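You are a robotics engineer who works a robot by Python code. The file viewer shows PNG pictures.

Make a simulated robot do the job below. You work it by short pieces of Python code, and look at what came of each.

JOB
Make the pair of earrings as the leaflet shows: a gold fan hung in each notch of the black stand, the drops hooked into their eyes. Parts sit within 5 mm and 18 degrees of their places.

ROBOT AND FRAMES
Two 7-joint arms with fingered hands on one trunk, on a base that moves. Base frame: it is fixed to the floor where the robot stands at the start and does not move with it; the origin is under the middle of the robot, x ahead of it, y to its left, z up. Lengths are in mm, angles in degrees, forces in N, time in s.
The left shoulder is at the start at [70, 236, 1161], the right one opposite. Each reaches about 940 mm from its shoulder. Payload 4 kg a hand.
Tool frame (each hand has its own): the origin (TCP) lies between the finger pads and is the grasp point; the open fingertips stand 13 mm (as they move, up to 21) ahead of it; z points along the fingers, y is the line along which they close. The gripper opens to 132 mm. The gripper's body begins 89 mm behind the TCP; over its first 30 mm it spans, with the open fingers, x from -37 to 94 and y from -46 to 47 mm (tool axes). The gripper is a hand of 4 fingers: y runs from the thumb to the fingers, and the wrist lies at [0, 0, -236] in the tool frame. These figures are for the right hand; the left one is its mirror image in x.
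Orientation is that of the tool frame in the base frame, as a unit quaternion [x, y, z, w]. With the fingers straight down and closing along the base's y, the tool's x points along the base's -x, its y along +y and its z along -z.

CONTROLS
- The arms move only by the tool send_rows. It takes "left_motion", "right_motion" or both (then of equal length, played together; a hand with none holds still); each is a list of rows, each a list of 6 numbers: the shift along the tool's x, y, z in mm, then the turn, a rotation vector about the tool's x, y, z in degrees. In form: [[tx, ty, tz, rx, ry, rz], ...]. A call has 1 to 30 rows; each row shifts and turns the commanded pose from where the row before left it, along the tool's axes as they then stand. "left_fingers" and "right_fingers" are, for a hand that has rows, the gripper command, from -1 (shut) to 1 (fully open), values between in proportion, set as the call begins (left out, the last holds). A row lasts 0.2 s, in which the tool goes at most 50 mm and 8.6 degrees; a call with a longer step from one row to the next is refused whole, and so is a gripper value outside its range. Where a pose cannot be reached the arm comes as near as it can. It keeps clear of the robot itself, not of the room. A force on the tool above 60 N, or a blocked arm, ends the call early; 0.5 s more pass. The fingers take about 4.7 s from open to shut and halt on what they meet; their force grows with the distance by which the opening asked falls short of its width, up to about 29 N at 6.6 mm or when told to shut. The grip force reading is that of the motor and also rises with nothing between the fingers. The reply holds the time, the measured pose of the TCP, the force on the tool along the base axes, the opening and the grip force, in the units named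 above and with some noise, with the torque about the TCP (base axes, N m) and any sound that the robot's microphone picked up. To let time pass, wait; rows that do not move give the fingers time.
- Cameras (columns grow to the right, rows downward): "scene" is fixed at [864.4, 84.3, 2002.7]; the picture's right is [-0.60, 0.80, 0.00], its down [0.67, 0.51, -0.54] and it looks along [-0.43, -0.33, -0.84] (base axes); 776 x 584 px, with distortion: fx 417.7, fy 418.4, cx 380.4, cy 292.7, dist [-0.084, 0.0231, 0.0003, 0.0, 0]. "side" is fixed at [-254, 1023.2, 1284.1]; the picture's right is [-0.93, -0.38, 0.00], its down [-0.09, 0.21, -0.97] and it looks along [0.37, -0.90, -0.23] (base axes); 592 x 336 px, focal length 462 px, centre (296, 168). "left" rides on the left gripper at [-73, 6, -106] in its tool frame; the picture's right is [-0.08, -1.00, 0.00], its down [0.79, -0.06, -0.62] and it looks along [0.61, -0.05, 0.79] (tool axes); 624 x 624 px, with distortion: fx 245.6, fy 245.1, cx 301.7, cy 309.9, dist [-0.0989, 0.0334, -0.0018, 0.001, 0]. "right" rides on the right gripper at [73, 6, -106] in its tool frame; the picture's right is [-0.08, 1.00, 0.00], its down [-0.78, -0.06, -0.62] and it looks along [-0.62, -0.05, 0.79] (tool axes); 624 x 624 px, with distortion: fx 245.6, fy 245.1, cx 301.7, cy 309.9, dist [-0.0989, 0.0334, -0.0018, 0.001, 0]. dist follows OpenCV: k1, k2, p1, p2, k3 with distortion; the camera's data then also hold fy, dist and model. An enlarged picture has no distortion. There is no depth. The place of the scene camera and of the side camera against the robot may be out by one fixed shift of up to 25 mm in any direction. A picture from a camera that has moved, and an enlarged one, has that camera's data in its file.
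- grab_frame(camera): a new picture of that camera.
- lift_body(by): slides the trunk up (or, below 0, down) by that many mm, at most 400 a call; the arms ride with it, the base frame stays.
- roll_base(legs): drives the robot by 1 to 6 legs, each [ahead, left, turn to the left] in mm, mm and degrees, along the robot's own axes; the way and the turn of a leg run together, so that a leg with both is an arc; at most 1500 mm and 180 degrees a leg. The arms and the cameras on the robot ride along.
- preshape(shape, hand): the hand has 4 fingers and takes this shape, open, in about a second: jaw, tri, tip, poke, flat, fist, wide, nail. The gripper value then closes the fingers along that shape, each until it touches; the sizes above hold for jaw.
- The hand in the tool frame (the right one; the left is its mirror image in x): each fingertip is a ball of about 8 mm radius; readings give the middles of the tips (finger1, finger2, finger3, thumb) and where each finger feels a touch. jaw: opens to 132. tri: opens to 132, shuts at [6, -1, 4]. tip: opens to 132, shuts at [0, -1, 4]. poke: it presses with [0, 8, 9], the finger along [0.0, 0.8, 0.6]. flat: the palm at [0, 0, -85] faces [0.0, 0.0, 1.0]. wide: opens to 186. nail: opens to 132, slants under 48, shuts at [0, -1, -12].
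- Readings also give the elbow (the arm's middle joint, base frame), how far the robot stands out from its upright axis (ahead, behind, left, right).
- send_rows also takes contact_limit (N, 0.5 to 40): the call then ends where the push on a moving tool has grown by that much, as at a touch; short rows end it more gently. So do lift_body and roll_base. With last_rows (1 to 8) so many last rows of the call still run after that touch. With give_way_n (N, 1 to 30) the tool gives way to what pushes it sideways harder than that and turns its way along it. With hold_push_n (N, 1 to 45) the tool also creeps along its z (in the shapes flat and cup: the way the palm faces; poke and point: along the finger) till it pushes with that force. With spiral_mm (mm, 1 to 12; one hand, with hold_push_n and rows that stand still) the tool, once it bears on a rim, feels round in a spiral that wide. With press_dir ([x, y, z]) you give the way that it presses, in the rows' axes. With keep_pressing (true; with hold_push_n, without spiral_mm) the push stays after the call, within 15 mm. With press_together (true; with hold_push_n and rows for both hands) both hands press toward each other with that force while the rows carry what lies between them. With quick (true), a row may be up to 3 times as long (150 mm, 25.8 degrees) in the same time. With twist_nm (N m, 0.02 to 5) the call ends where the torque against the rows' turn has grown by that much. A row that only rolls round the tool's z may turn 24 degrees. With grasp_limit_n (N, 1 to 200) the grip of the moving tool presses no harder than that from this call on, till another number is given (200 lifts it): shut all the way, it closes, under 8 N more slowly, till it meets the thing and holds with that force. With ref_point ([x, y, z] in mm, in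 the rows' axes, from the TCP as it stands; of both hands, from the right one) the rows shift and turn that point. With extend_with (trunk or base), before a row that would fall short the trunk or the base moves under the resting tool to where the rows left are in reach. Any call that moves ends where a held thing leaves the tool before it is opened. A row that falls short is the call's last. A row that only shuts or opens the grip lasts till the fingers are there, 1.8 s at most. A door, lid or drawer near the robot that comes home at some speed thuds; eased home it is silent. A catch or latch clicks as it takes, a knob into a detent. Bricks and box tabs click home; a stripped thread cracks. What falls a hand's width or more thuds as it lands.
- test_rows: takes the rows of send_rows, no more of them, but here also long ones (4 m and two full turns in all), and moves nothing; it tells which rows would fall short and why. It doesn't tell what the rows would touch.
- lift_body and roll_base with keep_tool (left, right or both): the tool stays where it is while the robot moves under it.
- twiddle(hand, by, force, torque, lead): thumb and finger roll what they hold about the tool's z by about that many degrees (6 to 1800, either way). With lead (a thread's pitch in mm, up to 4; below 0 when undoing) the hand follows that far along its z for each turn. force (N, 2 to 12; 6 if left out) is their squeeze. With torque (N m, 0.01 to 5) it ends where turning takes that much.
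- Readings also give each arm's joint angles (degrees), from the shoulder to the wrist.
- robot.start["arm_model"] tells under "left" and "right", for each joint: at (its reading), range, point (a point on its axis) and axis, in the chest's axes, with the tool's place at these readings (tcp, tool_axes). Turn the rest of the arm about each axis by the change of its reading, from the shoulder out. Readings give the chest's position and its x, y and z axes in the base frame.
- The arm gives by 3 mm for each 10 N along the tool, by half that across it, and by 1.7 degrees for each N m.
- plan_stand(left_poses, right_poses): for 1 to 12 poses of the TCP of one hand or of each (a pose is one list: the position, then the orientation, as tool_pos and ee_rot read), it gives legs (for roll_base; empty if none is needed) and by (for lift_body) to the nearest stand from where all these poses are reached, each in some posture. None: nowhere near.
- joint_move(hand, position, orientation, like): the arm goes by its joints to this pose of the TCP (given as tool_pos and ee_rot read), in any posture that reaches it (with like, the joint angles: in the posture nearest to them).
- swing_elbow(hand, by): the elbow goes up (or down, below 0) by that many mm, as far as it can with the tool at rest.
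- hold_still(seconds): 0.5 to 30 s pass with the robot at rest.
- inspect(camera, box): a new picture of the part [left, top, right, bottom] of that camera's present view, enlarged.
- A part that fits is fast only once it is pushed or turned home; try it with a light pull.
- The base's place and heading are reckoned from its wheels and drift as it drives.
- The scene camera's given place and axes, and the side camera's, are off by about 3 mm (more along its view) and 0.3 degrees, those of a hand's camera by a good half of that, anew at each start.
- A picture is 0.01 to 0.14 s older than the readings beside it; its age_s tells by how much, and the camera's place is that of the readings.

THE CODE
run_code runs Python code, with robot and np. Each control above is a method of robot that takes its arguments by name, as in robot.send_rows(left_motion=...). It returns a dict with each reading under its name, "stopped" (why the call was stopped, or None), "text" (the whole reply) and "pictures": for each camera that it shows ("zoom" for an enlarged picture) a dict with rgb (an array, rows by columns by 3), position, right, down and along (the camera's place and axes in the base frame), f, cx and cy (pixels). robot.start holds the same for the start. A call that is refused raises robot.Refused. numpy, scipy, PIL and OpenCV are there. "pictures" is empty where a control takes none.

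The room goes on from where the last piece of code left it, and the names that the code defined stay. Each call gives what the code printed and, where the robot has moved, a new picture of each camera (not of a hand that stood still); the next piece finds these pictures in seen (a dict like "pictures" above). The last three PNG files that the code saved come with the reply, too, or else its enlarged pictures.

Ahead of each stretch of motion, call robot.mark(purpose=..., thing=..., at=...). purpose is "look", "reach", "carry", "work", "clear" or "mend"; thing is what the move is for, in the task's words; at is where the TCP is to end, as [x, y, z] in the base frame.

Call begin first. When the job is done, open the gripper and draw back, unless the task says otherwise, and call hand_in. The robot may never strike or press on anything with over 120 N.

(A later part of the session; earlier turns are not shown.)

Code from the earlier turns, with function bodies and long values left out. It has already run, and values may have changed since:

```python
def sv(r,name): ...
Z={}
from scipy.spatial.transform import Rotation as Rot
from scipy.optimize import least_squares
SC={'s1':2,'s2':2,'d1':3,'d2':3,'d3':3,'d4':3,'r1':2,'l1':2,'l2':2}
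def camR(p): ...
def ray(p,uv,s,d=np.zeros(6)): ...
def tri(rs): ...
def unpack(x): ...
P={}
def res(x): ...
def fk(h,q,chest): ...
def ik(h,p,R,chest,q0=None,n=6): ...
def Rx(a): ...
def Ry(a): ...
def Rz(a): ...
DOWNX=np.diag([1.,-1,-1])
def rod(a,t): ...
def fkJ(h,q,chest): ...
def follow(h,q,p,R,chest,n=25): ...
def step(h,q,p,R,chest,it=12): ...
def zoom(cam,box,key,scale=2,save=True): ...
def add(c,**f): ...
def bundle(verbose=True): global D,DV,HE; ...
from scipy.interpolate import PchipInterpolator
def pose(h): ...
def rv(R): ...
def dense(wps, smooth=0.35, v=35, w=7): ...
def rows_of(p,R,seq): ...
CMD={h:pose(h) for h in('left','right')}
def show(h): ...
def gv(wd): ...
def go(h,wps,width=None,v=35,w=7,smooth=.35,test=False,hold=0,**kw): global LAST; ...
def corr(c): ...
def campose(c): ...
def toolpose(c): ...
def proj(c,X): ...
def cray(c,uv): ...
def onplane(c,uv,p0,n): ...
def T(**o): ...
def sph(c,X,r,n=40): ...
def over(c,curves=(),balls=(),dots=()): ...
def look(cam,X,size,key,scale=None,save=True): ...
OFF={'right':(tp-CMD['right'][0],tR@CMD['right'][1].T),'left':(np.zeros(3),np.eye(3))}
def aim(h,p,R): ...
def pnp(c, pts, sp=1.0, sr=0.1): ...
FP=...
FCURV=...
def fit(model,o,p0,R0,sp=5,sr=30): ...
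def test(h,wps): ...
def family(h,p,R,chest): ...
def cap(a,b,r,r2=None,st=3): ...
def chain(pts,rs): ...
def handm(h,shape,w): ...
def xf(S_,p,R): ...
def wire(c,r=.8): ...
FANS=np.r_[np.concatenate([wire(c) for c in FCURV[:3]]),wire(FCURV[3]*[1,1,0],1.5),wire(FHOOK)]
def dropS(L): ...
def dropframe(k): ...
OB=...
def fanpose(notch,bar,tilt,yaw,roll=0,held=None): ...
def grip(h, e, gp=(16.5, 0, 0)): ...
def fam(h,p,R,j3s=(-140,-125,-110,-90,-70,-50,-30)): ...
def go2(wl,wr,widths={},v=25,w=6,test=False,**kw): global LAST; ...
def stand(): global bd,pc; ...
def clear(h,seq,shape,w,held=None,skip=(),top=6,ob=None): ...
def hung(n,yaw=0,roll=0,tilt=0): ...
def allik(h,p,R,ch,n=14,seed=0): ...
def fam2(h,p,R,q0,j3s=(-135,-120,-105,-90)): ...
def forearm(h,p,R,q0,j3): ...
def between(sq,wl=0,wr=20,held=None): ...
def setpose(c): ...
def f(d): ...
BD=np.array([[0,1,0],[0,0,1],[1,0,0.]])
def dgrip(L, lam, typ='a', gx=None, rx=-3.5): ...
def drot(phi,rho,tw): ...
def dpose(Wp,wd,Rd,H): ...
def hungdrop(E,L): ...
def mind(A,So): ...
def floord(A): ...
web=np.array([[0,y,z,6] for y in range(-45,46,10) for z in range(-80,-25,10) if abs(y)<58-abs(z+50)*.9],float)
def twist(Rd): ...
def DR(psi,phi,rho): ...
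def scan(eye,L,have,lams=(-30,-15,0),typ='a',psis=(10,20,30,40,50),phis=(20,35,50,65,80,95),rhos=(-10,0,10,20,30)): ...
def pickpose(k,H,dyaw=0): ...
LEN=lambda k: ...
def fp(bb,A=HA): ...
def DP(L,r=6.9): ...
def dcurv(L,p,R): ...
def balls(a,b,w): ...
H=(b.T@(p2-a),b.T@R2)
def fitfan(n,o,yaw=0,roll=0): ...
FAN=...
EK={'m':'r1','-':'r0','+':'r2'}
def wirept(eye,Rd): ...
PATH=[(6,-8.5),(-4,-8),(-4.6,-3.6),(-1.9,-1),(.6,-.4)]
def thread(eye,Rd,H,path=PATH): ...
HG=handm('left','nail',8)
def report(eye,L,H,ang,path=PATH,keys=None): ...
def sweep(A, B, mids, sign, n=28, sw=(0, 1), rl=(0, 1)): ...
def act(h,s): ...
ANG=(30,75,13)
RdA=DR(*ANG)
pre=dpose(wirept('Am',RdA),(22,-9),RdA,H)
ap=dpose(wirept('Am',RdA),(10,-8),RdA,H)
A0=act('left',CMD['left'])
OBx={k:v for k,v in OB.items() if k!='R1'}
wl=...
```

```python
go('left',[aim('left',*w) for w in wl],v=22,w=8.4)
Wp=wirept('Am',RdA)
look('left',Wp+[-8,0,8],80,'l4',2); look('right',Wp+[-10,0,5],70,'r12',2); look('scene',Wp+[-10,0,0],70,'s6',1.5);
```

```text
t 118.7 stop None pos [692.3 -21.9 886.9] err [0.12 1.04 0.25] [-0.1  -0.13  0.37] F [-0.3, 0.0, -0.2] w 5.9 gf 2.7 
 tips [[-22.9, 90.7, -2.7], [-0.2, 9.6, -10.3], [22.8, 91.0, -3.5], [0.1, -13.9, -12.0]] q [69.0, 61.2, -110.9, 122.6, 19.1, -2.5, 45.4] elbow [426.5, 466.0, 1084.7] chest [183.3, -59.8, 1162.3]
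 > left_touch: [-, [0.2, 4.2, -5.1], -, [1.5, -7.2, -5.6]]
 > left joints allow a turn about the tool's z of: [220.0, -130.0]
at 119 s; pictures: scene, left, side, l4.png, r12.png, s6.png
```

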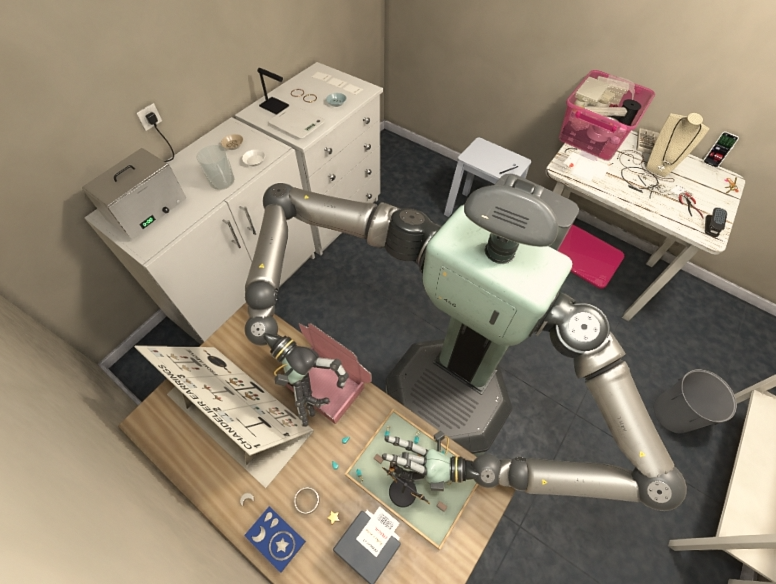

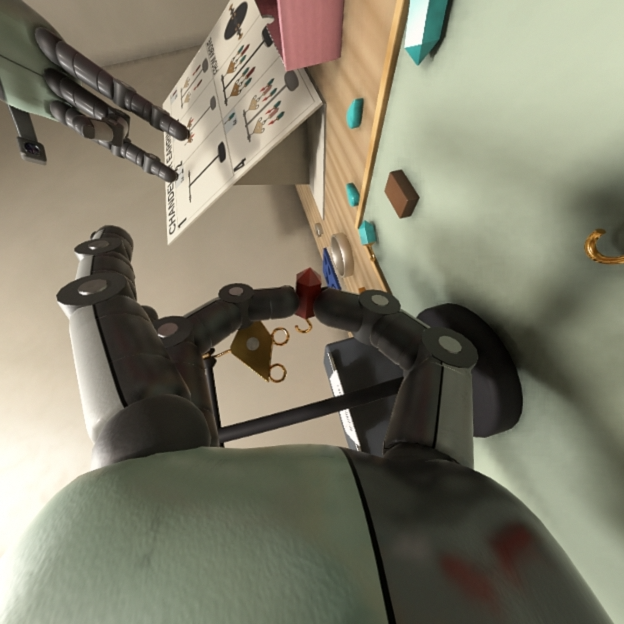

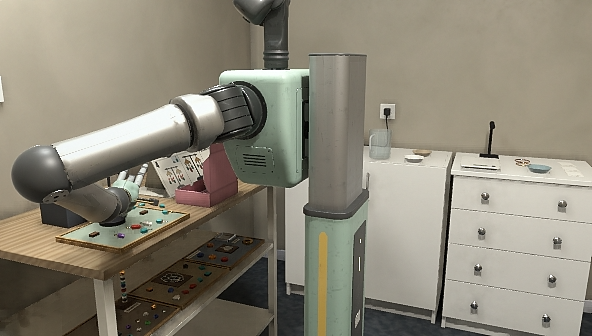

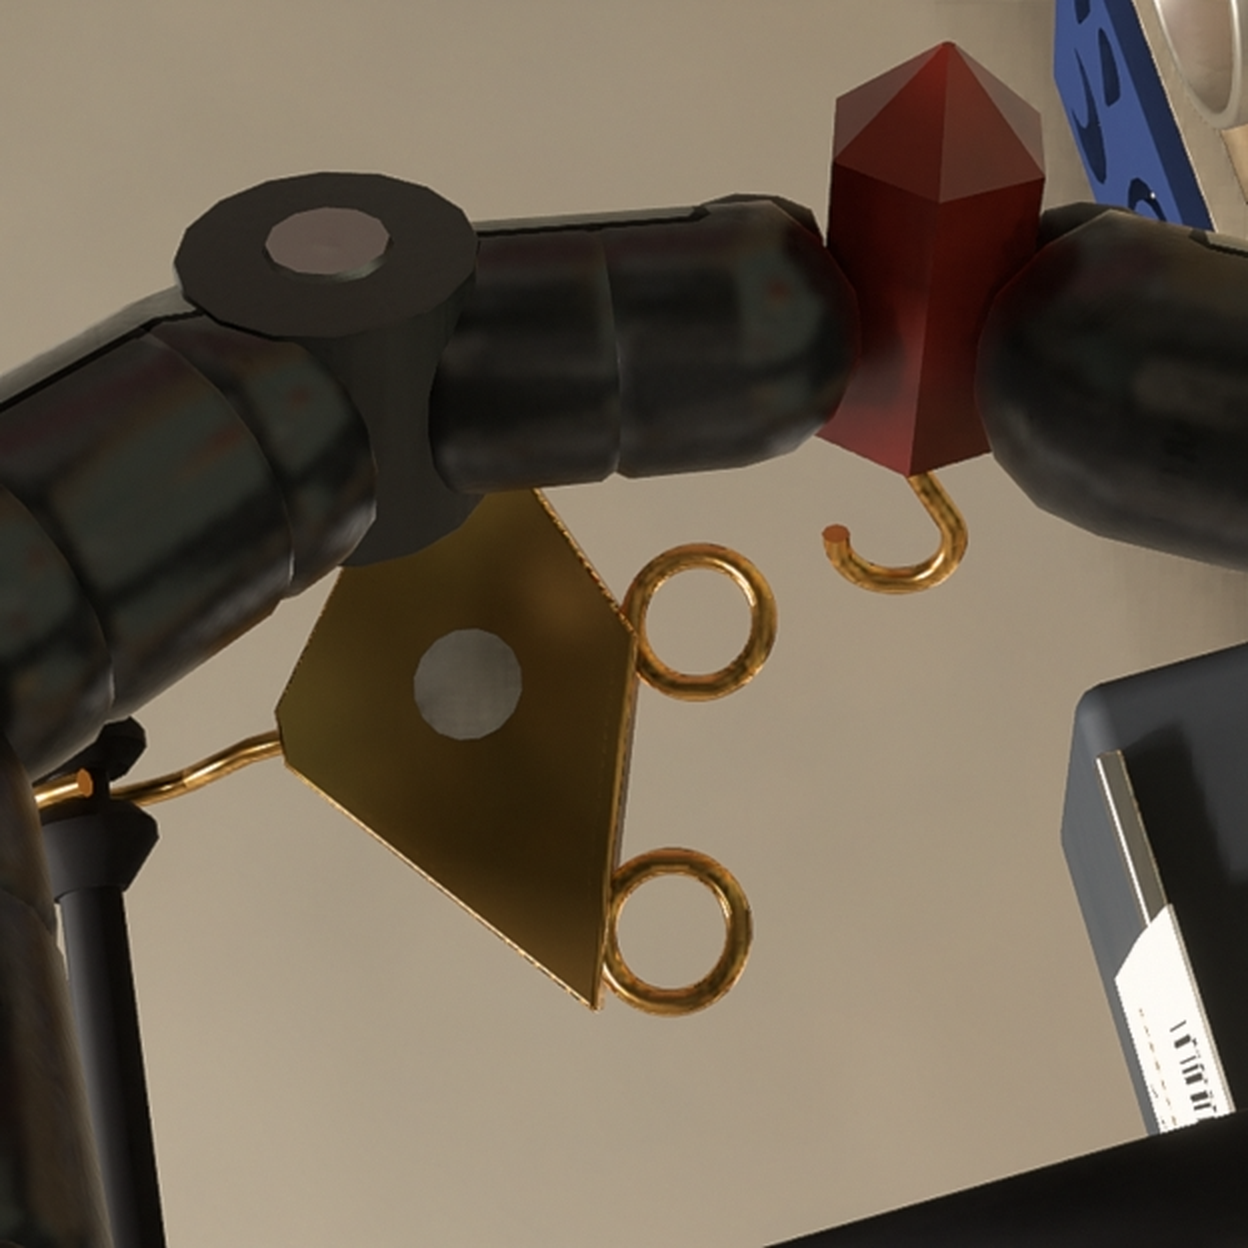

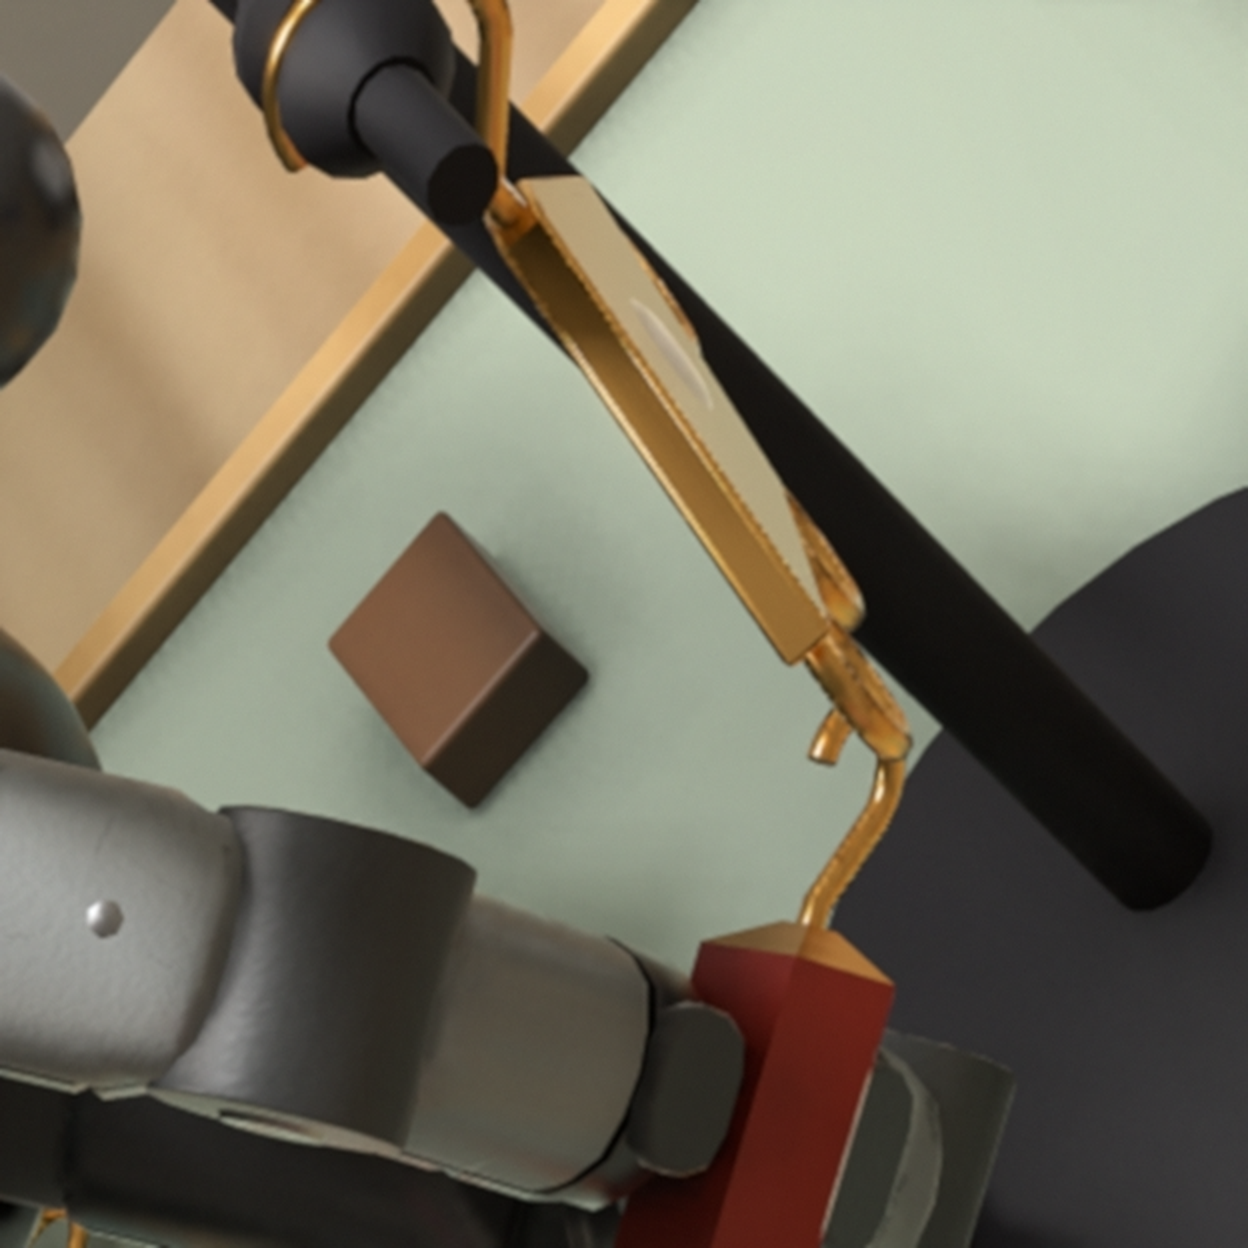

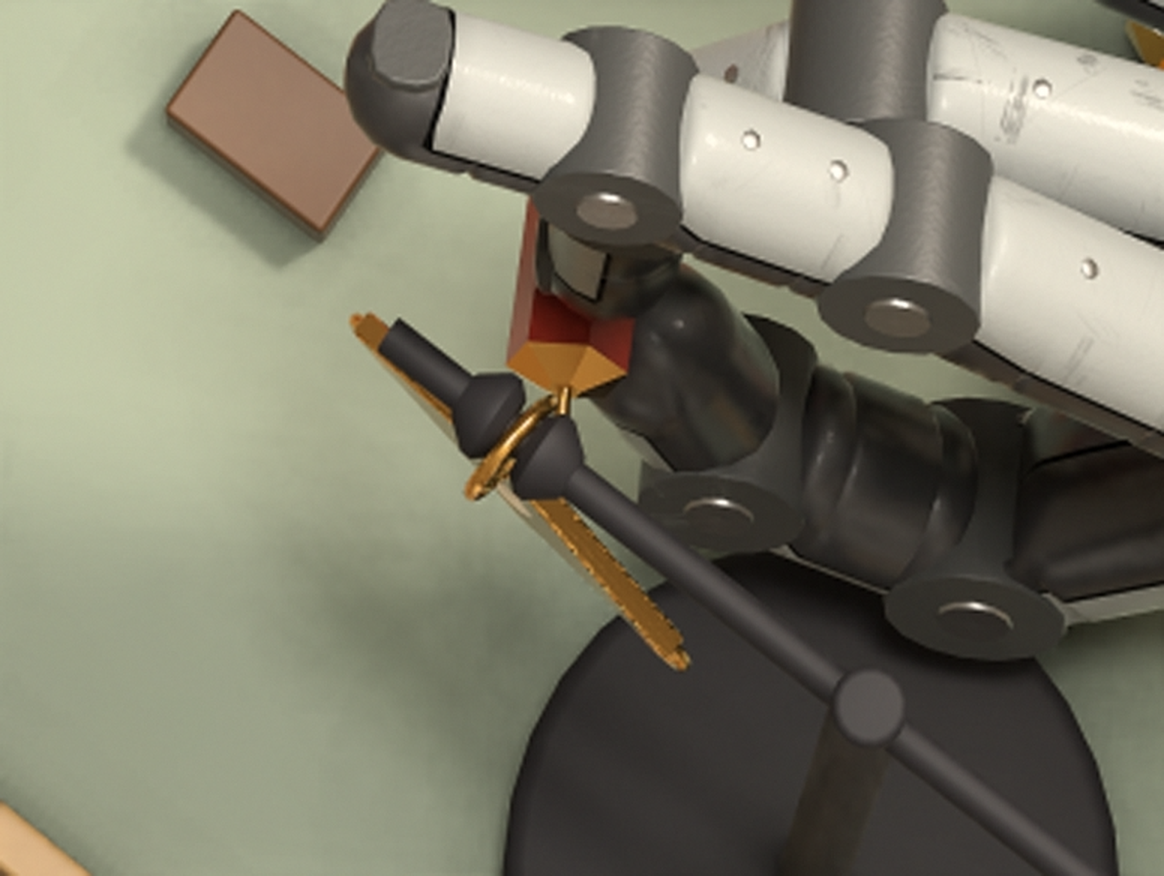

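```python
def locate(n,L,o,free_fan=False,show_=True,sf=(3,3,1.5)):
    # joint fit: hand cameras' shifts, fan n, held drop.  keys: 'f_x' fan points, 'd_x' drop points, else P
    global H
    hc=[c for c in o if Z[c]['cam'] in CMD]
    for c in hc: setpose(c)
    d0={c:Z[c]['d'].copy() for c in hc}; lc=[c for c in hc if Z[c]['cam']=='left'][0]; pF,RF=FAN[n]; top=pF+RF@[48.6,0,0]; H0=H
    def state(x):
        for i,c in enumerate(hc): Z[c]['d']=d0[c]+x[12+6*i:18+6*i]
        R=Rot.from_rotvec(np.radians(x[:3])).as_matrix()@RF; F=(top+x[3:6]-R@[48.6,0,0],R)
        Rh=H0[1]@Rot.from_rotvec(np.radians(x[6:9])).as_matrix(); g=np.array([-H0[0][0],0,0]); Hh=(H0[0]+H0[1]@g-Rh@g+x[9:12],Rh); a,b=toolpose(lc)
        return F,Hh,(a+b@Hh[0],b@Hh[1])
    def f(x):
        F,Hh,Dp=state(x); out=[]
        for c,d in o.items():
            X=np.array([F[0]+F[1]@FP[k[2:]] if k[:2]=='f_' else Dp[0]+Dp[1]@DP(L)[k[2:]] if k[:2]=='d_' else P[k] for k in d])
            out+=list(((proj(c,X)-np.array(list(d.values())))/(Z[c]['f']*SC[c]/np.linalg.norm(X-Z[c]['position'],axis=1))[:,None]).ravel()/.15)
        return np.r_[out,x/np.r_[sf[1],sf[2],sf[0],.3,.5,.5,10,10,10,3,1,1,np.tile([3,3,3,.3,.3,.3],len(hc))]]
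    s=least_squares(f,np.zeros(12+6*len(hc))); F,H,Dp=state(s.x); FAN[n]=F; OB['hung'+n]=xf(FANS,*F)
    r=np.abs(s.fun[:-len(s.x)]*.15).reshape(-1,2).max(1); ks=[c+':'+k for c in o for k in o[c]]; print('res',[(ks[i],round(r[i],2)) for i in np.argsort(-r)[:4]],'\n x',s.x.round(1))
    for c in hc: h=Z[c]['cam']; a,b=toolpose(c); OFF[h]=(a-CMD[h][0],b@CMD[h][1].T)
    print('H',H[0],rv(H[1]@DOWNX),'OFF',OFF['left'][0],'fan',rv(F[1]@Ry(90)))
    if show_:
        for c in o: over(c,[np.array(c_)@F[1].T+F[0] for c_ in FCURV]+dcurv(L,*Dp))
    return Dp
def wirerel(eye,Dp): return Dp[1].T@(wirept(eye,Dp[1])-Dp[0])-[9.2,0,0]
o={'l4':dict(f_r1=(699,622),f_r2=(676,932),f_dot=(468,684),f_end=(86,781),d_tip=(947,45),d_end=(836,535),d_bt=(939,203),d_brt=(833,162),d_blt=(1044,177),d_at=(909,476),d_brb=(837,99),d_blb=(1041,114)),
   'r12':dict(endA=(462,184),nA=(343,50),f_c0=(790,663),f_c0b=(830,620),d_end=(823,757),d_ad=(892,986),d_arb=(795,953),d_art=(702,945)),
   's6':dict(post=(868,707),f_e0=(352,317),f_e2=(688,668),d_ad=(508,365),d_arb=(527,342),d_art=(586,344),d_at=(630,370))}
Dp=locate('A',29,o); print(wirerel('Am',Dp))
```

```text
res [('s6:post', np.float64(0.31)), ('s6:d_art', np.float64(0.3)), ('r12:d_end', np.float64(0.27)), ('r12:d_arb', np.float64(0.27))] 
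 x [ 0.7  0.6  0.4  0.2 -0.5 -0.6  0.5 -1.5  0.   0.8  0.1  1.7 -0.9  1.  -1.   0.  -0.1  0.3 -3.2  0.8 -0.2  0.1 -0.4 -0.2]
H [12.65 -1.97 -4.09] [ 2.29 -0.19 -0.24] OFF [-1.58  1.55  1.73] fan [ 0.35  1.73 -7.33]
[ 8.73 -8.43 -0.43]
at 119 s; pictures: l4.png, r12.png, s6.png
```

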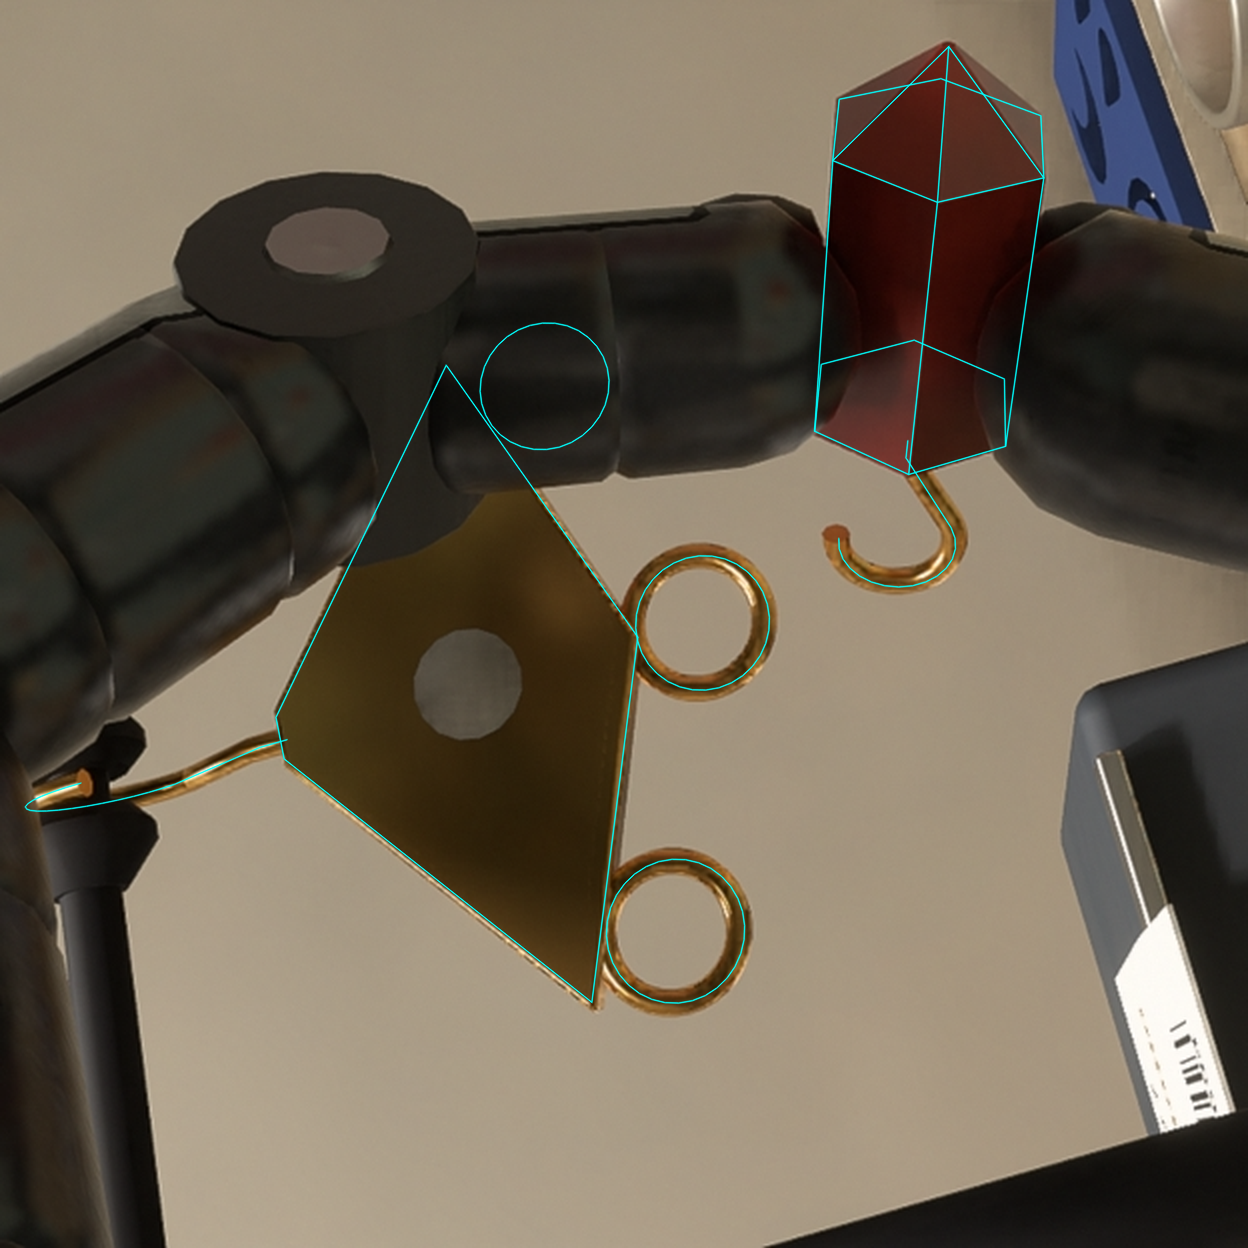

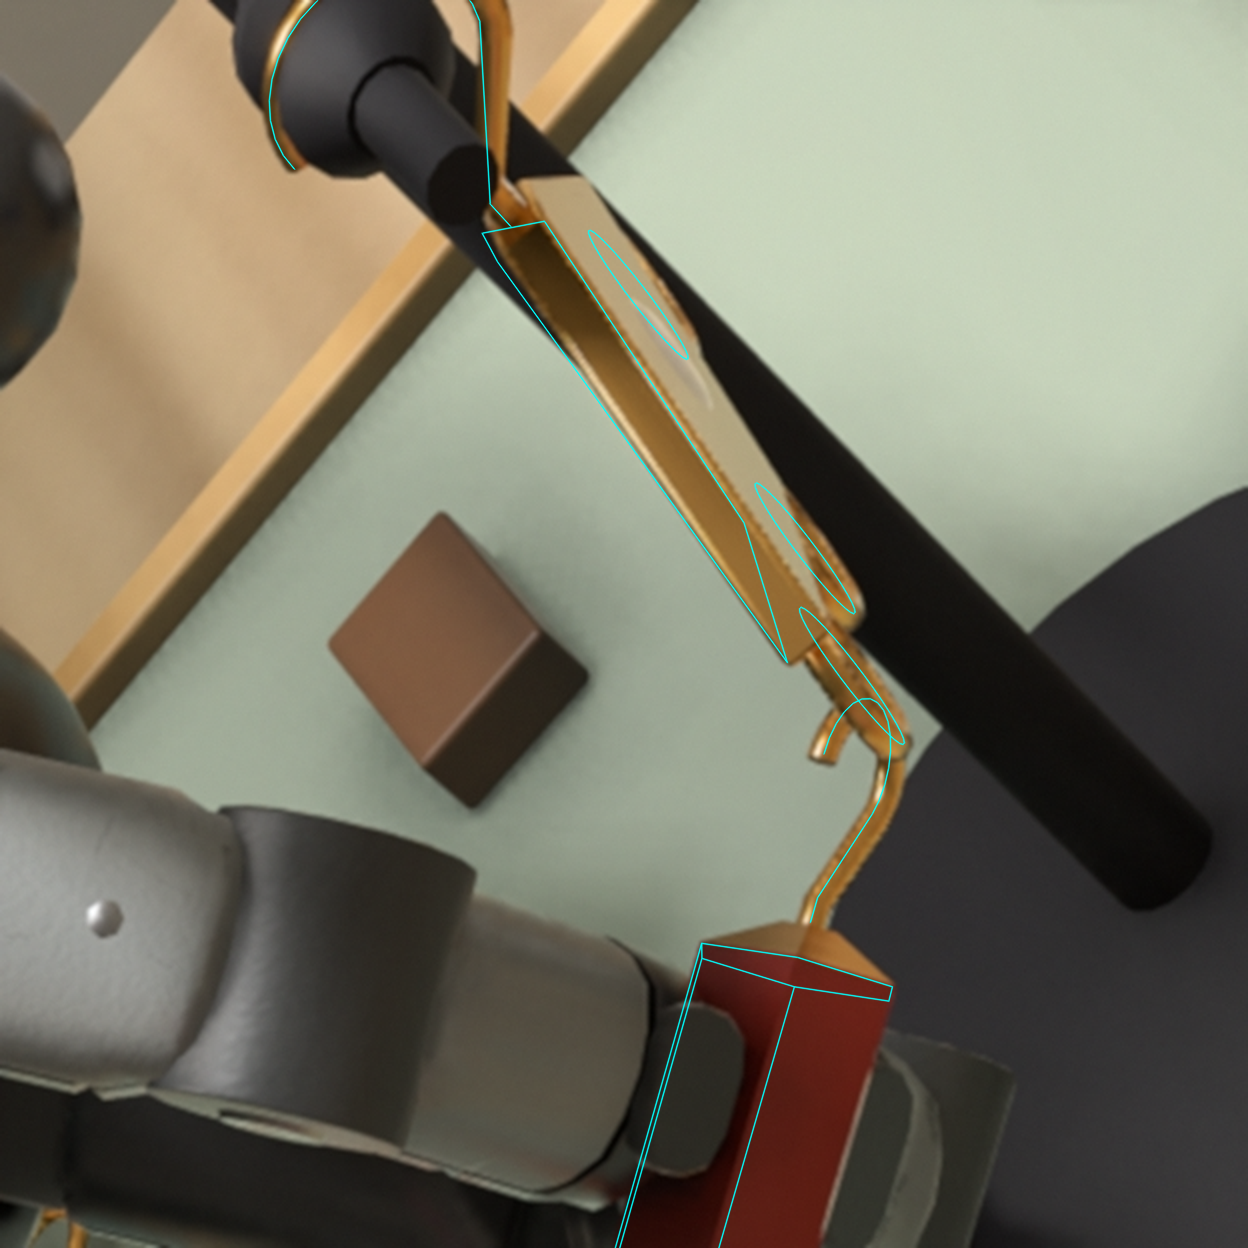

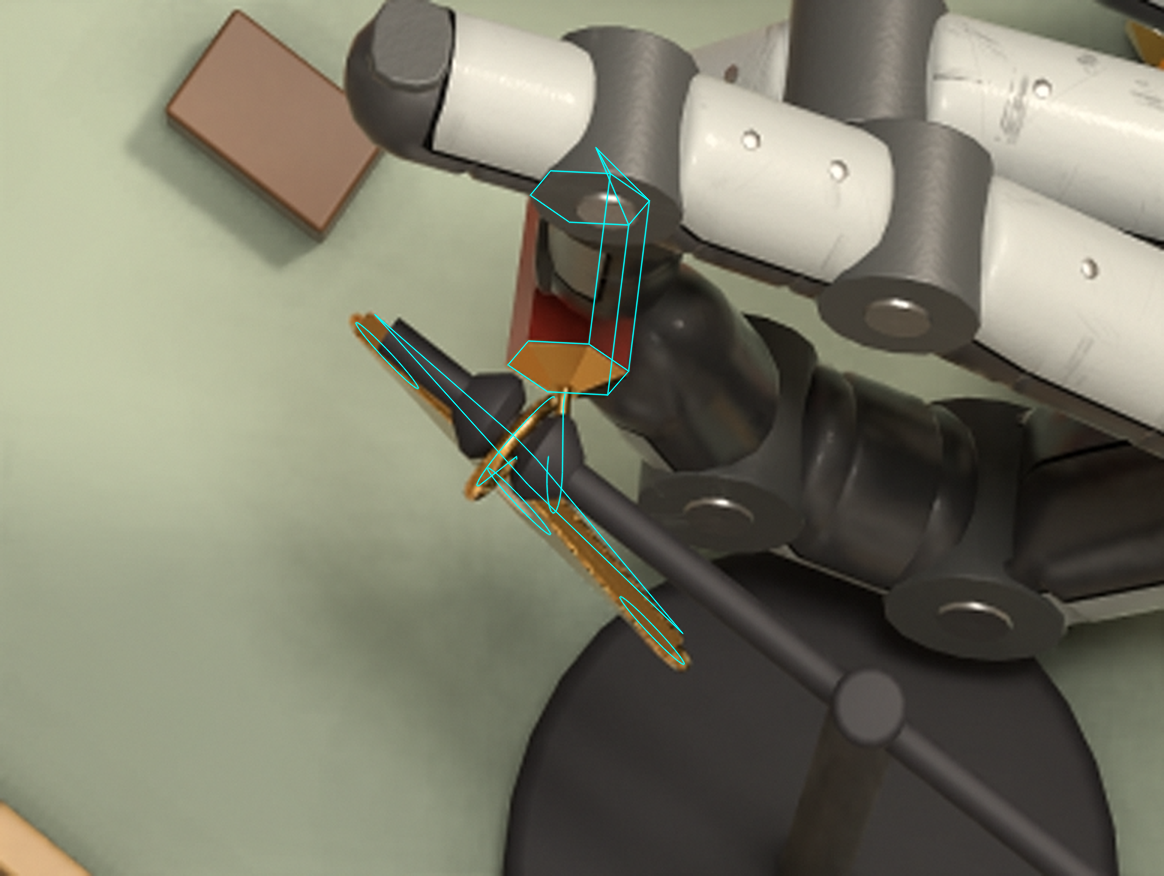

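```python
def hookin(eye,Dp,path,v=3.5):
    c0=CMD['left']; cur=wirerel(eye,Dp)
    wl=[(c0[0]-Dp[1]@(np.array([w[0],w[1],0])-cur),c0[1]) for w in path]
    sq=dense([c0]+wl,v=1); D_=xf(dropS(22),*Dp); print('own',round(min(mind(D_+np.r_[s[0]-c0[0],0],OB['hung'+eye[0]]) for s in sq),1))
    robot.mark(purpose='carry',thing=THING,at=[float(x) for x in wl[-1][0].round()])
    go('left',wl,v=v); return Dp[0]+wl[-1][0]-c0[0],Dp[1]
THING='first red drop'
Dp=hookin('Am',Dp,[(-3.6,-7.8),(-4.5,-3.6),(-1.9,-1),(.9,-.6)])
look('left',Wp+[-4,0,4],50,'l4',1.5); look('right',Wp+[-6,0,3],50,'r12',1.5);
```

```text
own 0.7
t 120.6 stop None pos [697.9 -23.  896.2] err [-0.28 -0.74  0.25] [-0.1  -0.13  0.37] F [-0.7, -1.4, -0.1] w 5.9 gf 3.2 
 tips [[-22.9, 90.7, -2.7], [-0.2, 9.6, -10.3], [22.8, 91.0, -3.5], [0.1, -13.9, -12.0]] q [70.0, 61.5, -109.8, 122.7, 17.5, -2.7, 46.7] elbow [424.7, 466.4, 1087.0] chest [183.3, -59.8, 1162.3]
 > left_touch: [-, [1.1, 4.3, -5.0], -, [1.0, -7.3, -6.0]]
 > left joints allow a turn about the tool's z of: [220.0, -130.0]
at 121 s; pictures: scene, left, side, l4.png, r12.png
```

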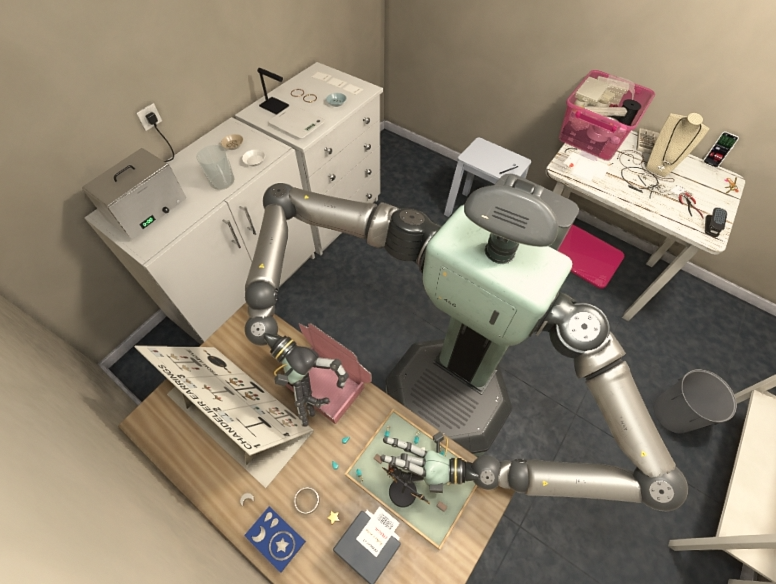

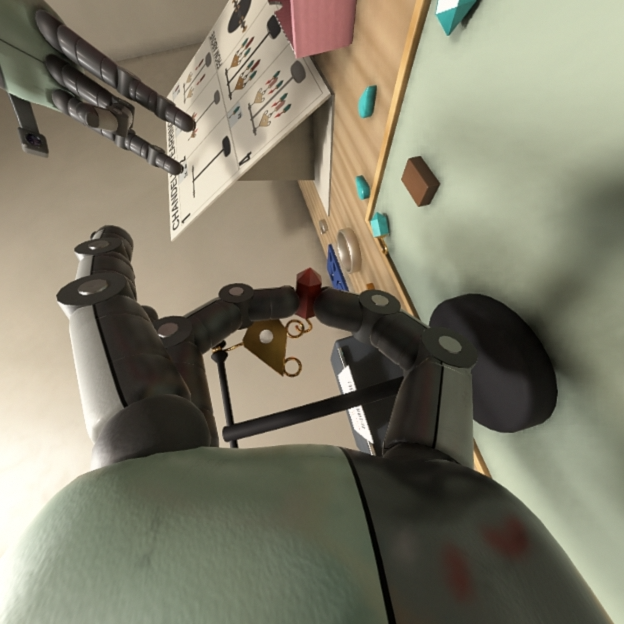

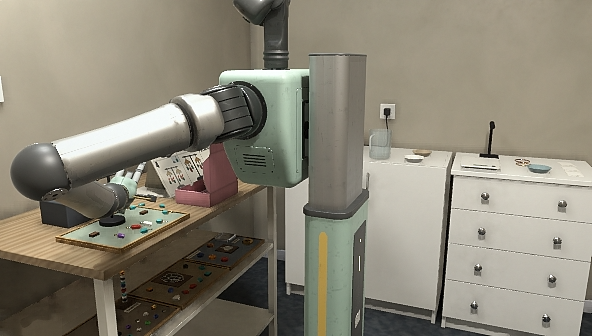

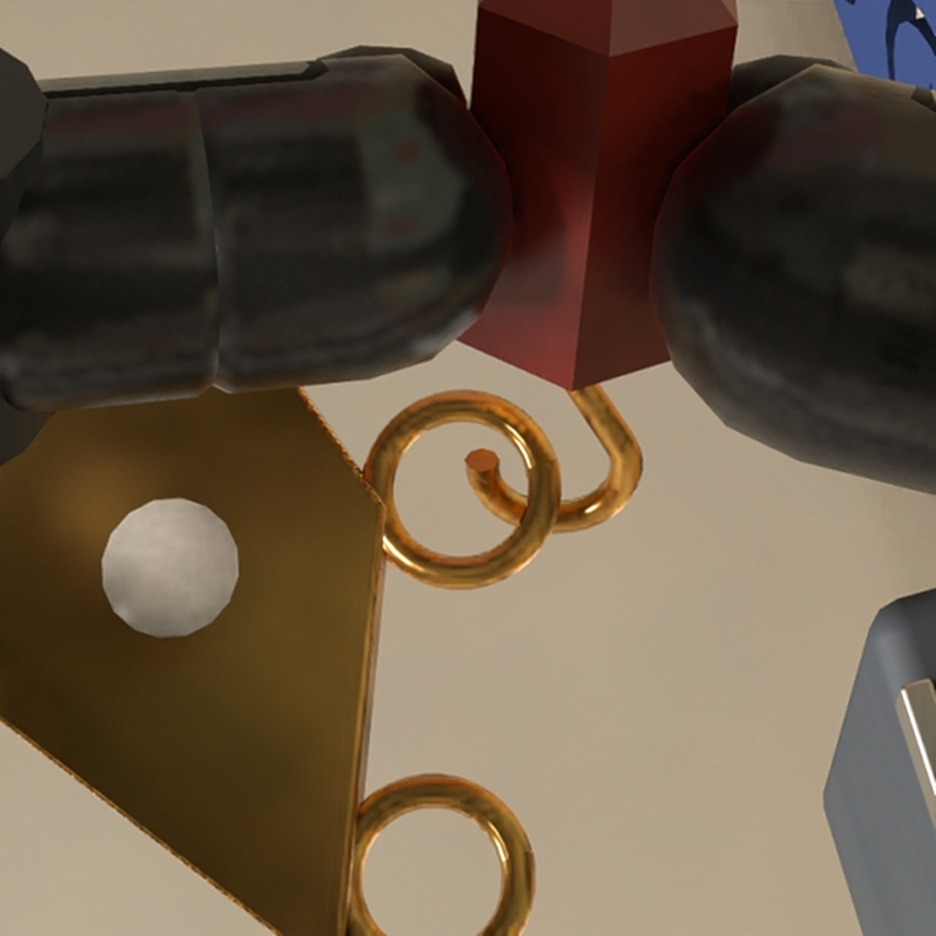

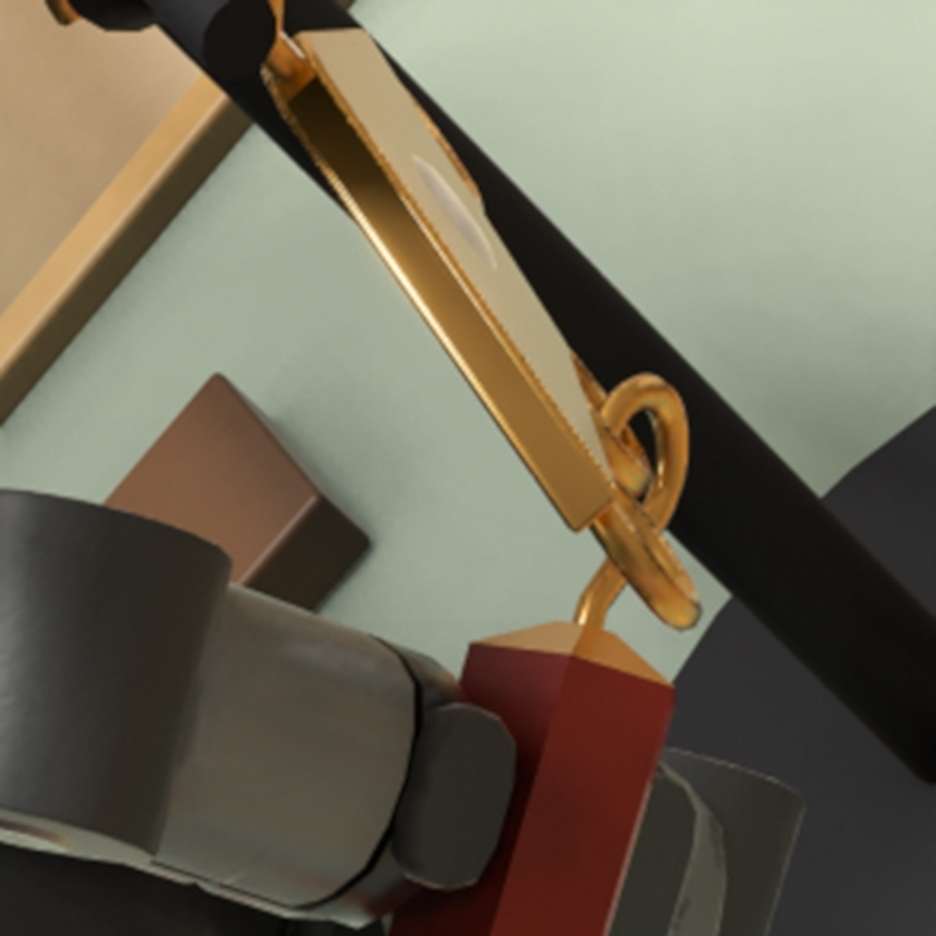

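```python
HO_=handm('left','nail',20); HO_['web']=web
def relpose(eye,ang,pull,seat=(1.9,-1.0)):
    pF,RF=FAN[eye[0]]; top=pF+RF@[48.6,0,0]; Rp=Ry(pull); Rd=DR(*ang)
    W=top+Rp@(wirept(eye,Rd)-top); return dpose(W,seat,Rd,H),xf(FANS,top+Rp@(pF-top),Rp@RF)
def relscan(eye,pulls=(4,12,20,28),psis=(0,8,16,24,32),phis=(30,40,50,60),rhos=(6,10,14,18)):
    A=np.concatenate(list(HO_.values())); So=np.concatenate([OB[k] for k in OB if (k in('bar','post','base','W','P')+tuple(LEFTOVER) or k.startswith('hung')) and k!='hung'+eye[0]])
    for pull in pulls:
        for psi in psis:
            row=[]
            for phi in phis:
                best=[]
                for rho in rhos:
                    s,F=relpose(eye,(psi,phi,rho),pull); B=xf(A,*s); best.append((round(min(mind(B,So),mind(B,F),floord(B),9)),-rho,round(twist(DR(psi,phi,rho))[0])))
                row.append(max(best))
            print('pull',pull,'psi',psi,row)
LEFTOVER=['R2','T1','T2','T3','T4']; OB.pop('R1',None)
relscan('Am')
```

```text
pull 4 psi 0 [(-20, -6, 2), (-19, -10, 4), (-18, -18, 8), (-18, -6, 3)]
pull 4 psi 8 [(-7, -6, 10), (-10, -6, 10), (-11, -10, 13), (-10, -14, 16)]
pull 4 psi 16 [(-6, -6, 18), (-8, -6, 18), (-12, -18, 24), (-3, -18, 26)]
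pull 4 psi 24 [(-7, -6, 26), (-14, -6, 26), (-6, -18, 32), (3, -18, 34)]
pull 4 psi 32 [(-12, -6, 34), (-8, -18, 39), (0, -18, 40), (9, -18, 42)]
pull 12 psi 0 [(-14, -6, 2), (-13, -6, 2), (-12, -6, 3), (-11, -6, 3)]
pull 12 psi 8 [(-7, -6, 10), (-9, -6, 10), (-11, -18, 16), (-4, -14, 16)]
pull 12 psi 16 [(-7, -6, 18), (-13, -18, 23), (-5, -18, 24), (3, -14, 24)]
pull 12 psi 24 [(-13, -6, 26), (-7, -18, 31), (1, -18, 32), (9, -10, 30)]
pull 12 psi 32 [(-9, -18, 37), (-1, -18, 39), (7, -18, 40), (9, -10, 38)]
pull 20 psi 0 [(-10, -6, 2), (-9, -6, 2), (-13, -10, 5), (-9, -10, 6)]
pull 20 psi 8 [(-8, -6, 10), (-12, -18, 15), (-5, -14, 15), (0, -14, 16)]
pull 20 psi 16 [(-13, -18, 21), (-6, -18, 23), (2, -18, 24), (9, -10, 22)]
pull 20 psi 24 [(-8, -18, 29), (0, -18, 31), (8, -18, 32), (9, -10, 30)]
pull 20 psi 32 [(-2, -18, 37), (6, -18, 39), (9, -6, 35), (9, -6, 35)]
pull 28 psi 0 [(-13, -6, 2), (-15, -6, 2), (-8, -6, 3), (-5, -10, 6)]
pull 28 psi 8 [(-14, -6, 10), (-6, -18, 15), (2, -14, 15), (4, -10, 14)]
pull 28 psi 16 [(-7, -18, 21), (1, -18, 23), (9, -18, 24), (9, -6, 19)]
pull 28 psi 24 [(-1, -18, 29), (7, -18, 31), (9, -6, 27), (9, -6, 27)]
pull 28 psi 32 [(5, -18, 37), (9, -10, 36), (9, -6, 35), (9, -6, 35)]
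at 121 s; pictures: none, as the robot has not moved
```

```python
def angles(Rd):
    return Rot.from_matrix(Rd@BD.T).as_euler('ZXY',degrees=True)[[0,2,1]]
def settle(eye,Dp,ang,pull,test=False,v=6,w=4):
    a0=angles(Dp[1]); ws=[]
    for s in(.25,.5,.75,1):
        a_=a0+(np.array(ang)-a0)*s**1.5; th=np.radians(90-a_[1]+pull*s)*.7
        ws.append(relpose(eye,a_,pull*s,(2.1*np.cos(th),2.1*np.sin(th)))[0])
    sq=dense([act('left',CMD['left'])]+ws,v=3,w=2); print(a0)
    clear('left',sq,'nail',8,ob={k:v_ for k,v_ in OB.items() if k!='hung'+eye[0]})
    if not test:
        robot.mark(purpose='carry',thing=THING,at=[float(x) for x in ws[-1][0].round()]); go('left',[aim('left',*s) for s in ws],v=v,w=w)
settle('Am',Dp,(17,57,11),21,test=True)
```

```text
[31.9  74.5  13.03]
15 [('thumb-post', 11.3, 14), ('block-hungB', 14.9, 14), ('thumb-base', 15.1, 0), ('block-bar', 15.3, 14), ('palm-hungB', 20.0, 14), ('splay-bar', 26.9, 0)]
at 121 s; pictures: none, as the robot has not moved
```

```python
settle('Am',Dp,(15,57,10),22)
Wq=Wp+[-20,0,4]
look('left',Wq+[-4,0,4],60,'l4',1.5); look('right',Wq+[0,0,8],80,'r12',1.5);
```

```text
[31.9  74.5  13.03]
15 [('thumb-post', 10.4, 14), ('block-hungB', 12.2, 14), ('block-bar', 14.0, 14), ('thumb-base', 15.1, 0), ('palm-hungB', 17.4, 14), ('splay-bar', 27.0, 0)]
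t 122.6 stop None pos [675.5 -14.3 895.7] err [0.05 1.89 0.47] [-0.14  0.01  0.5 ] F [-0.4, -0.5, -0.3] w 6.0 gf 3.6 
 tips [[-22.9, 90.7, -2.7], [-0.2, 9.6, -10.3], [22.8, 91.0, -3.5], [-0.4, -14.0, -13.1]] q [73.5, 61.5, -111.3, 114.1, 12.2, 22.5, 30.1] elbow [431.0, 466.2, 1096.0] chest [183.4, -59.7, 1162.3]
 > left_touch: [-, [1.3, 3.8, -4.4], -, [1.6, -8.2, -6.0]]
 > left joints allow a turn about the tool's z of: [210.0, -140.0]
at 123 s; pictures: scene, left, side, l4.png, r12.png
```

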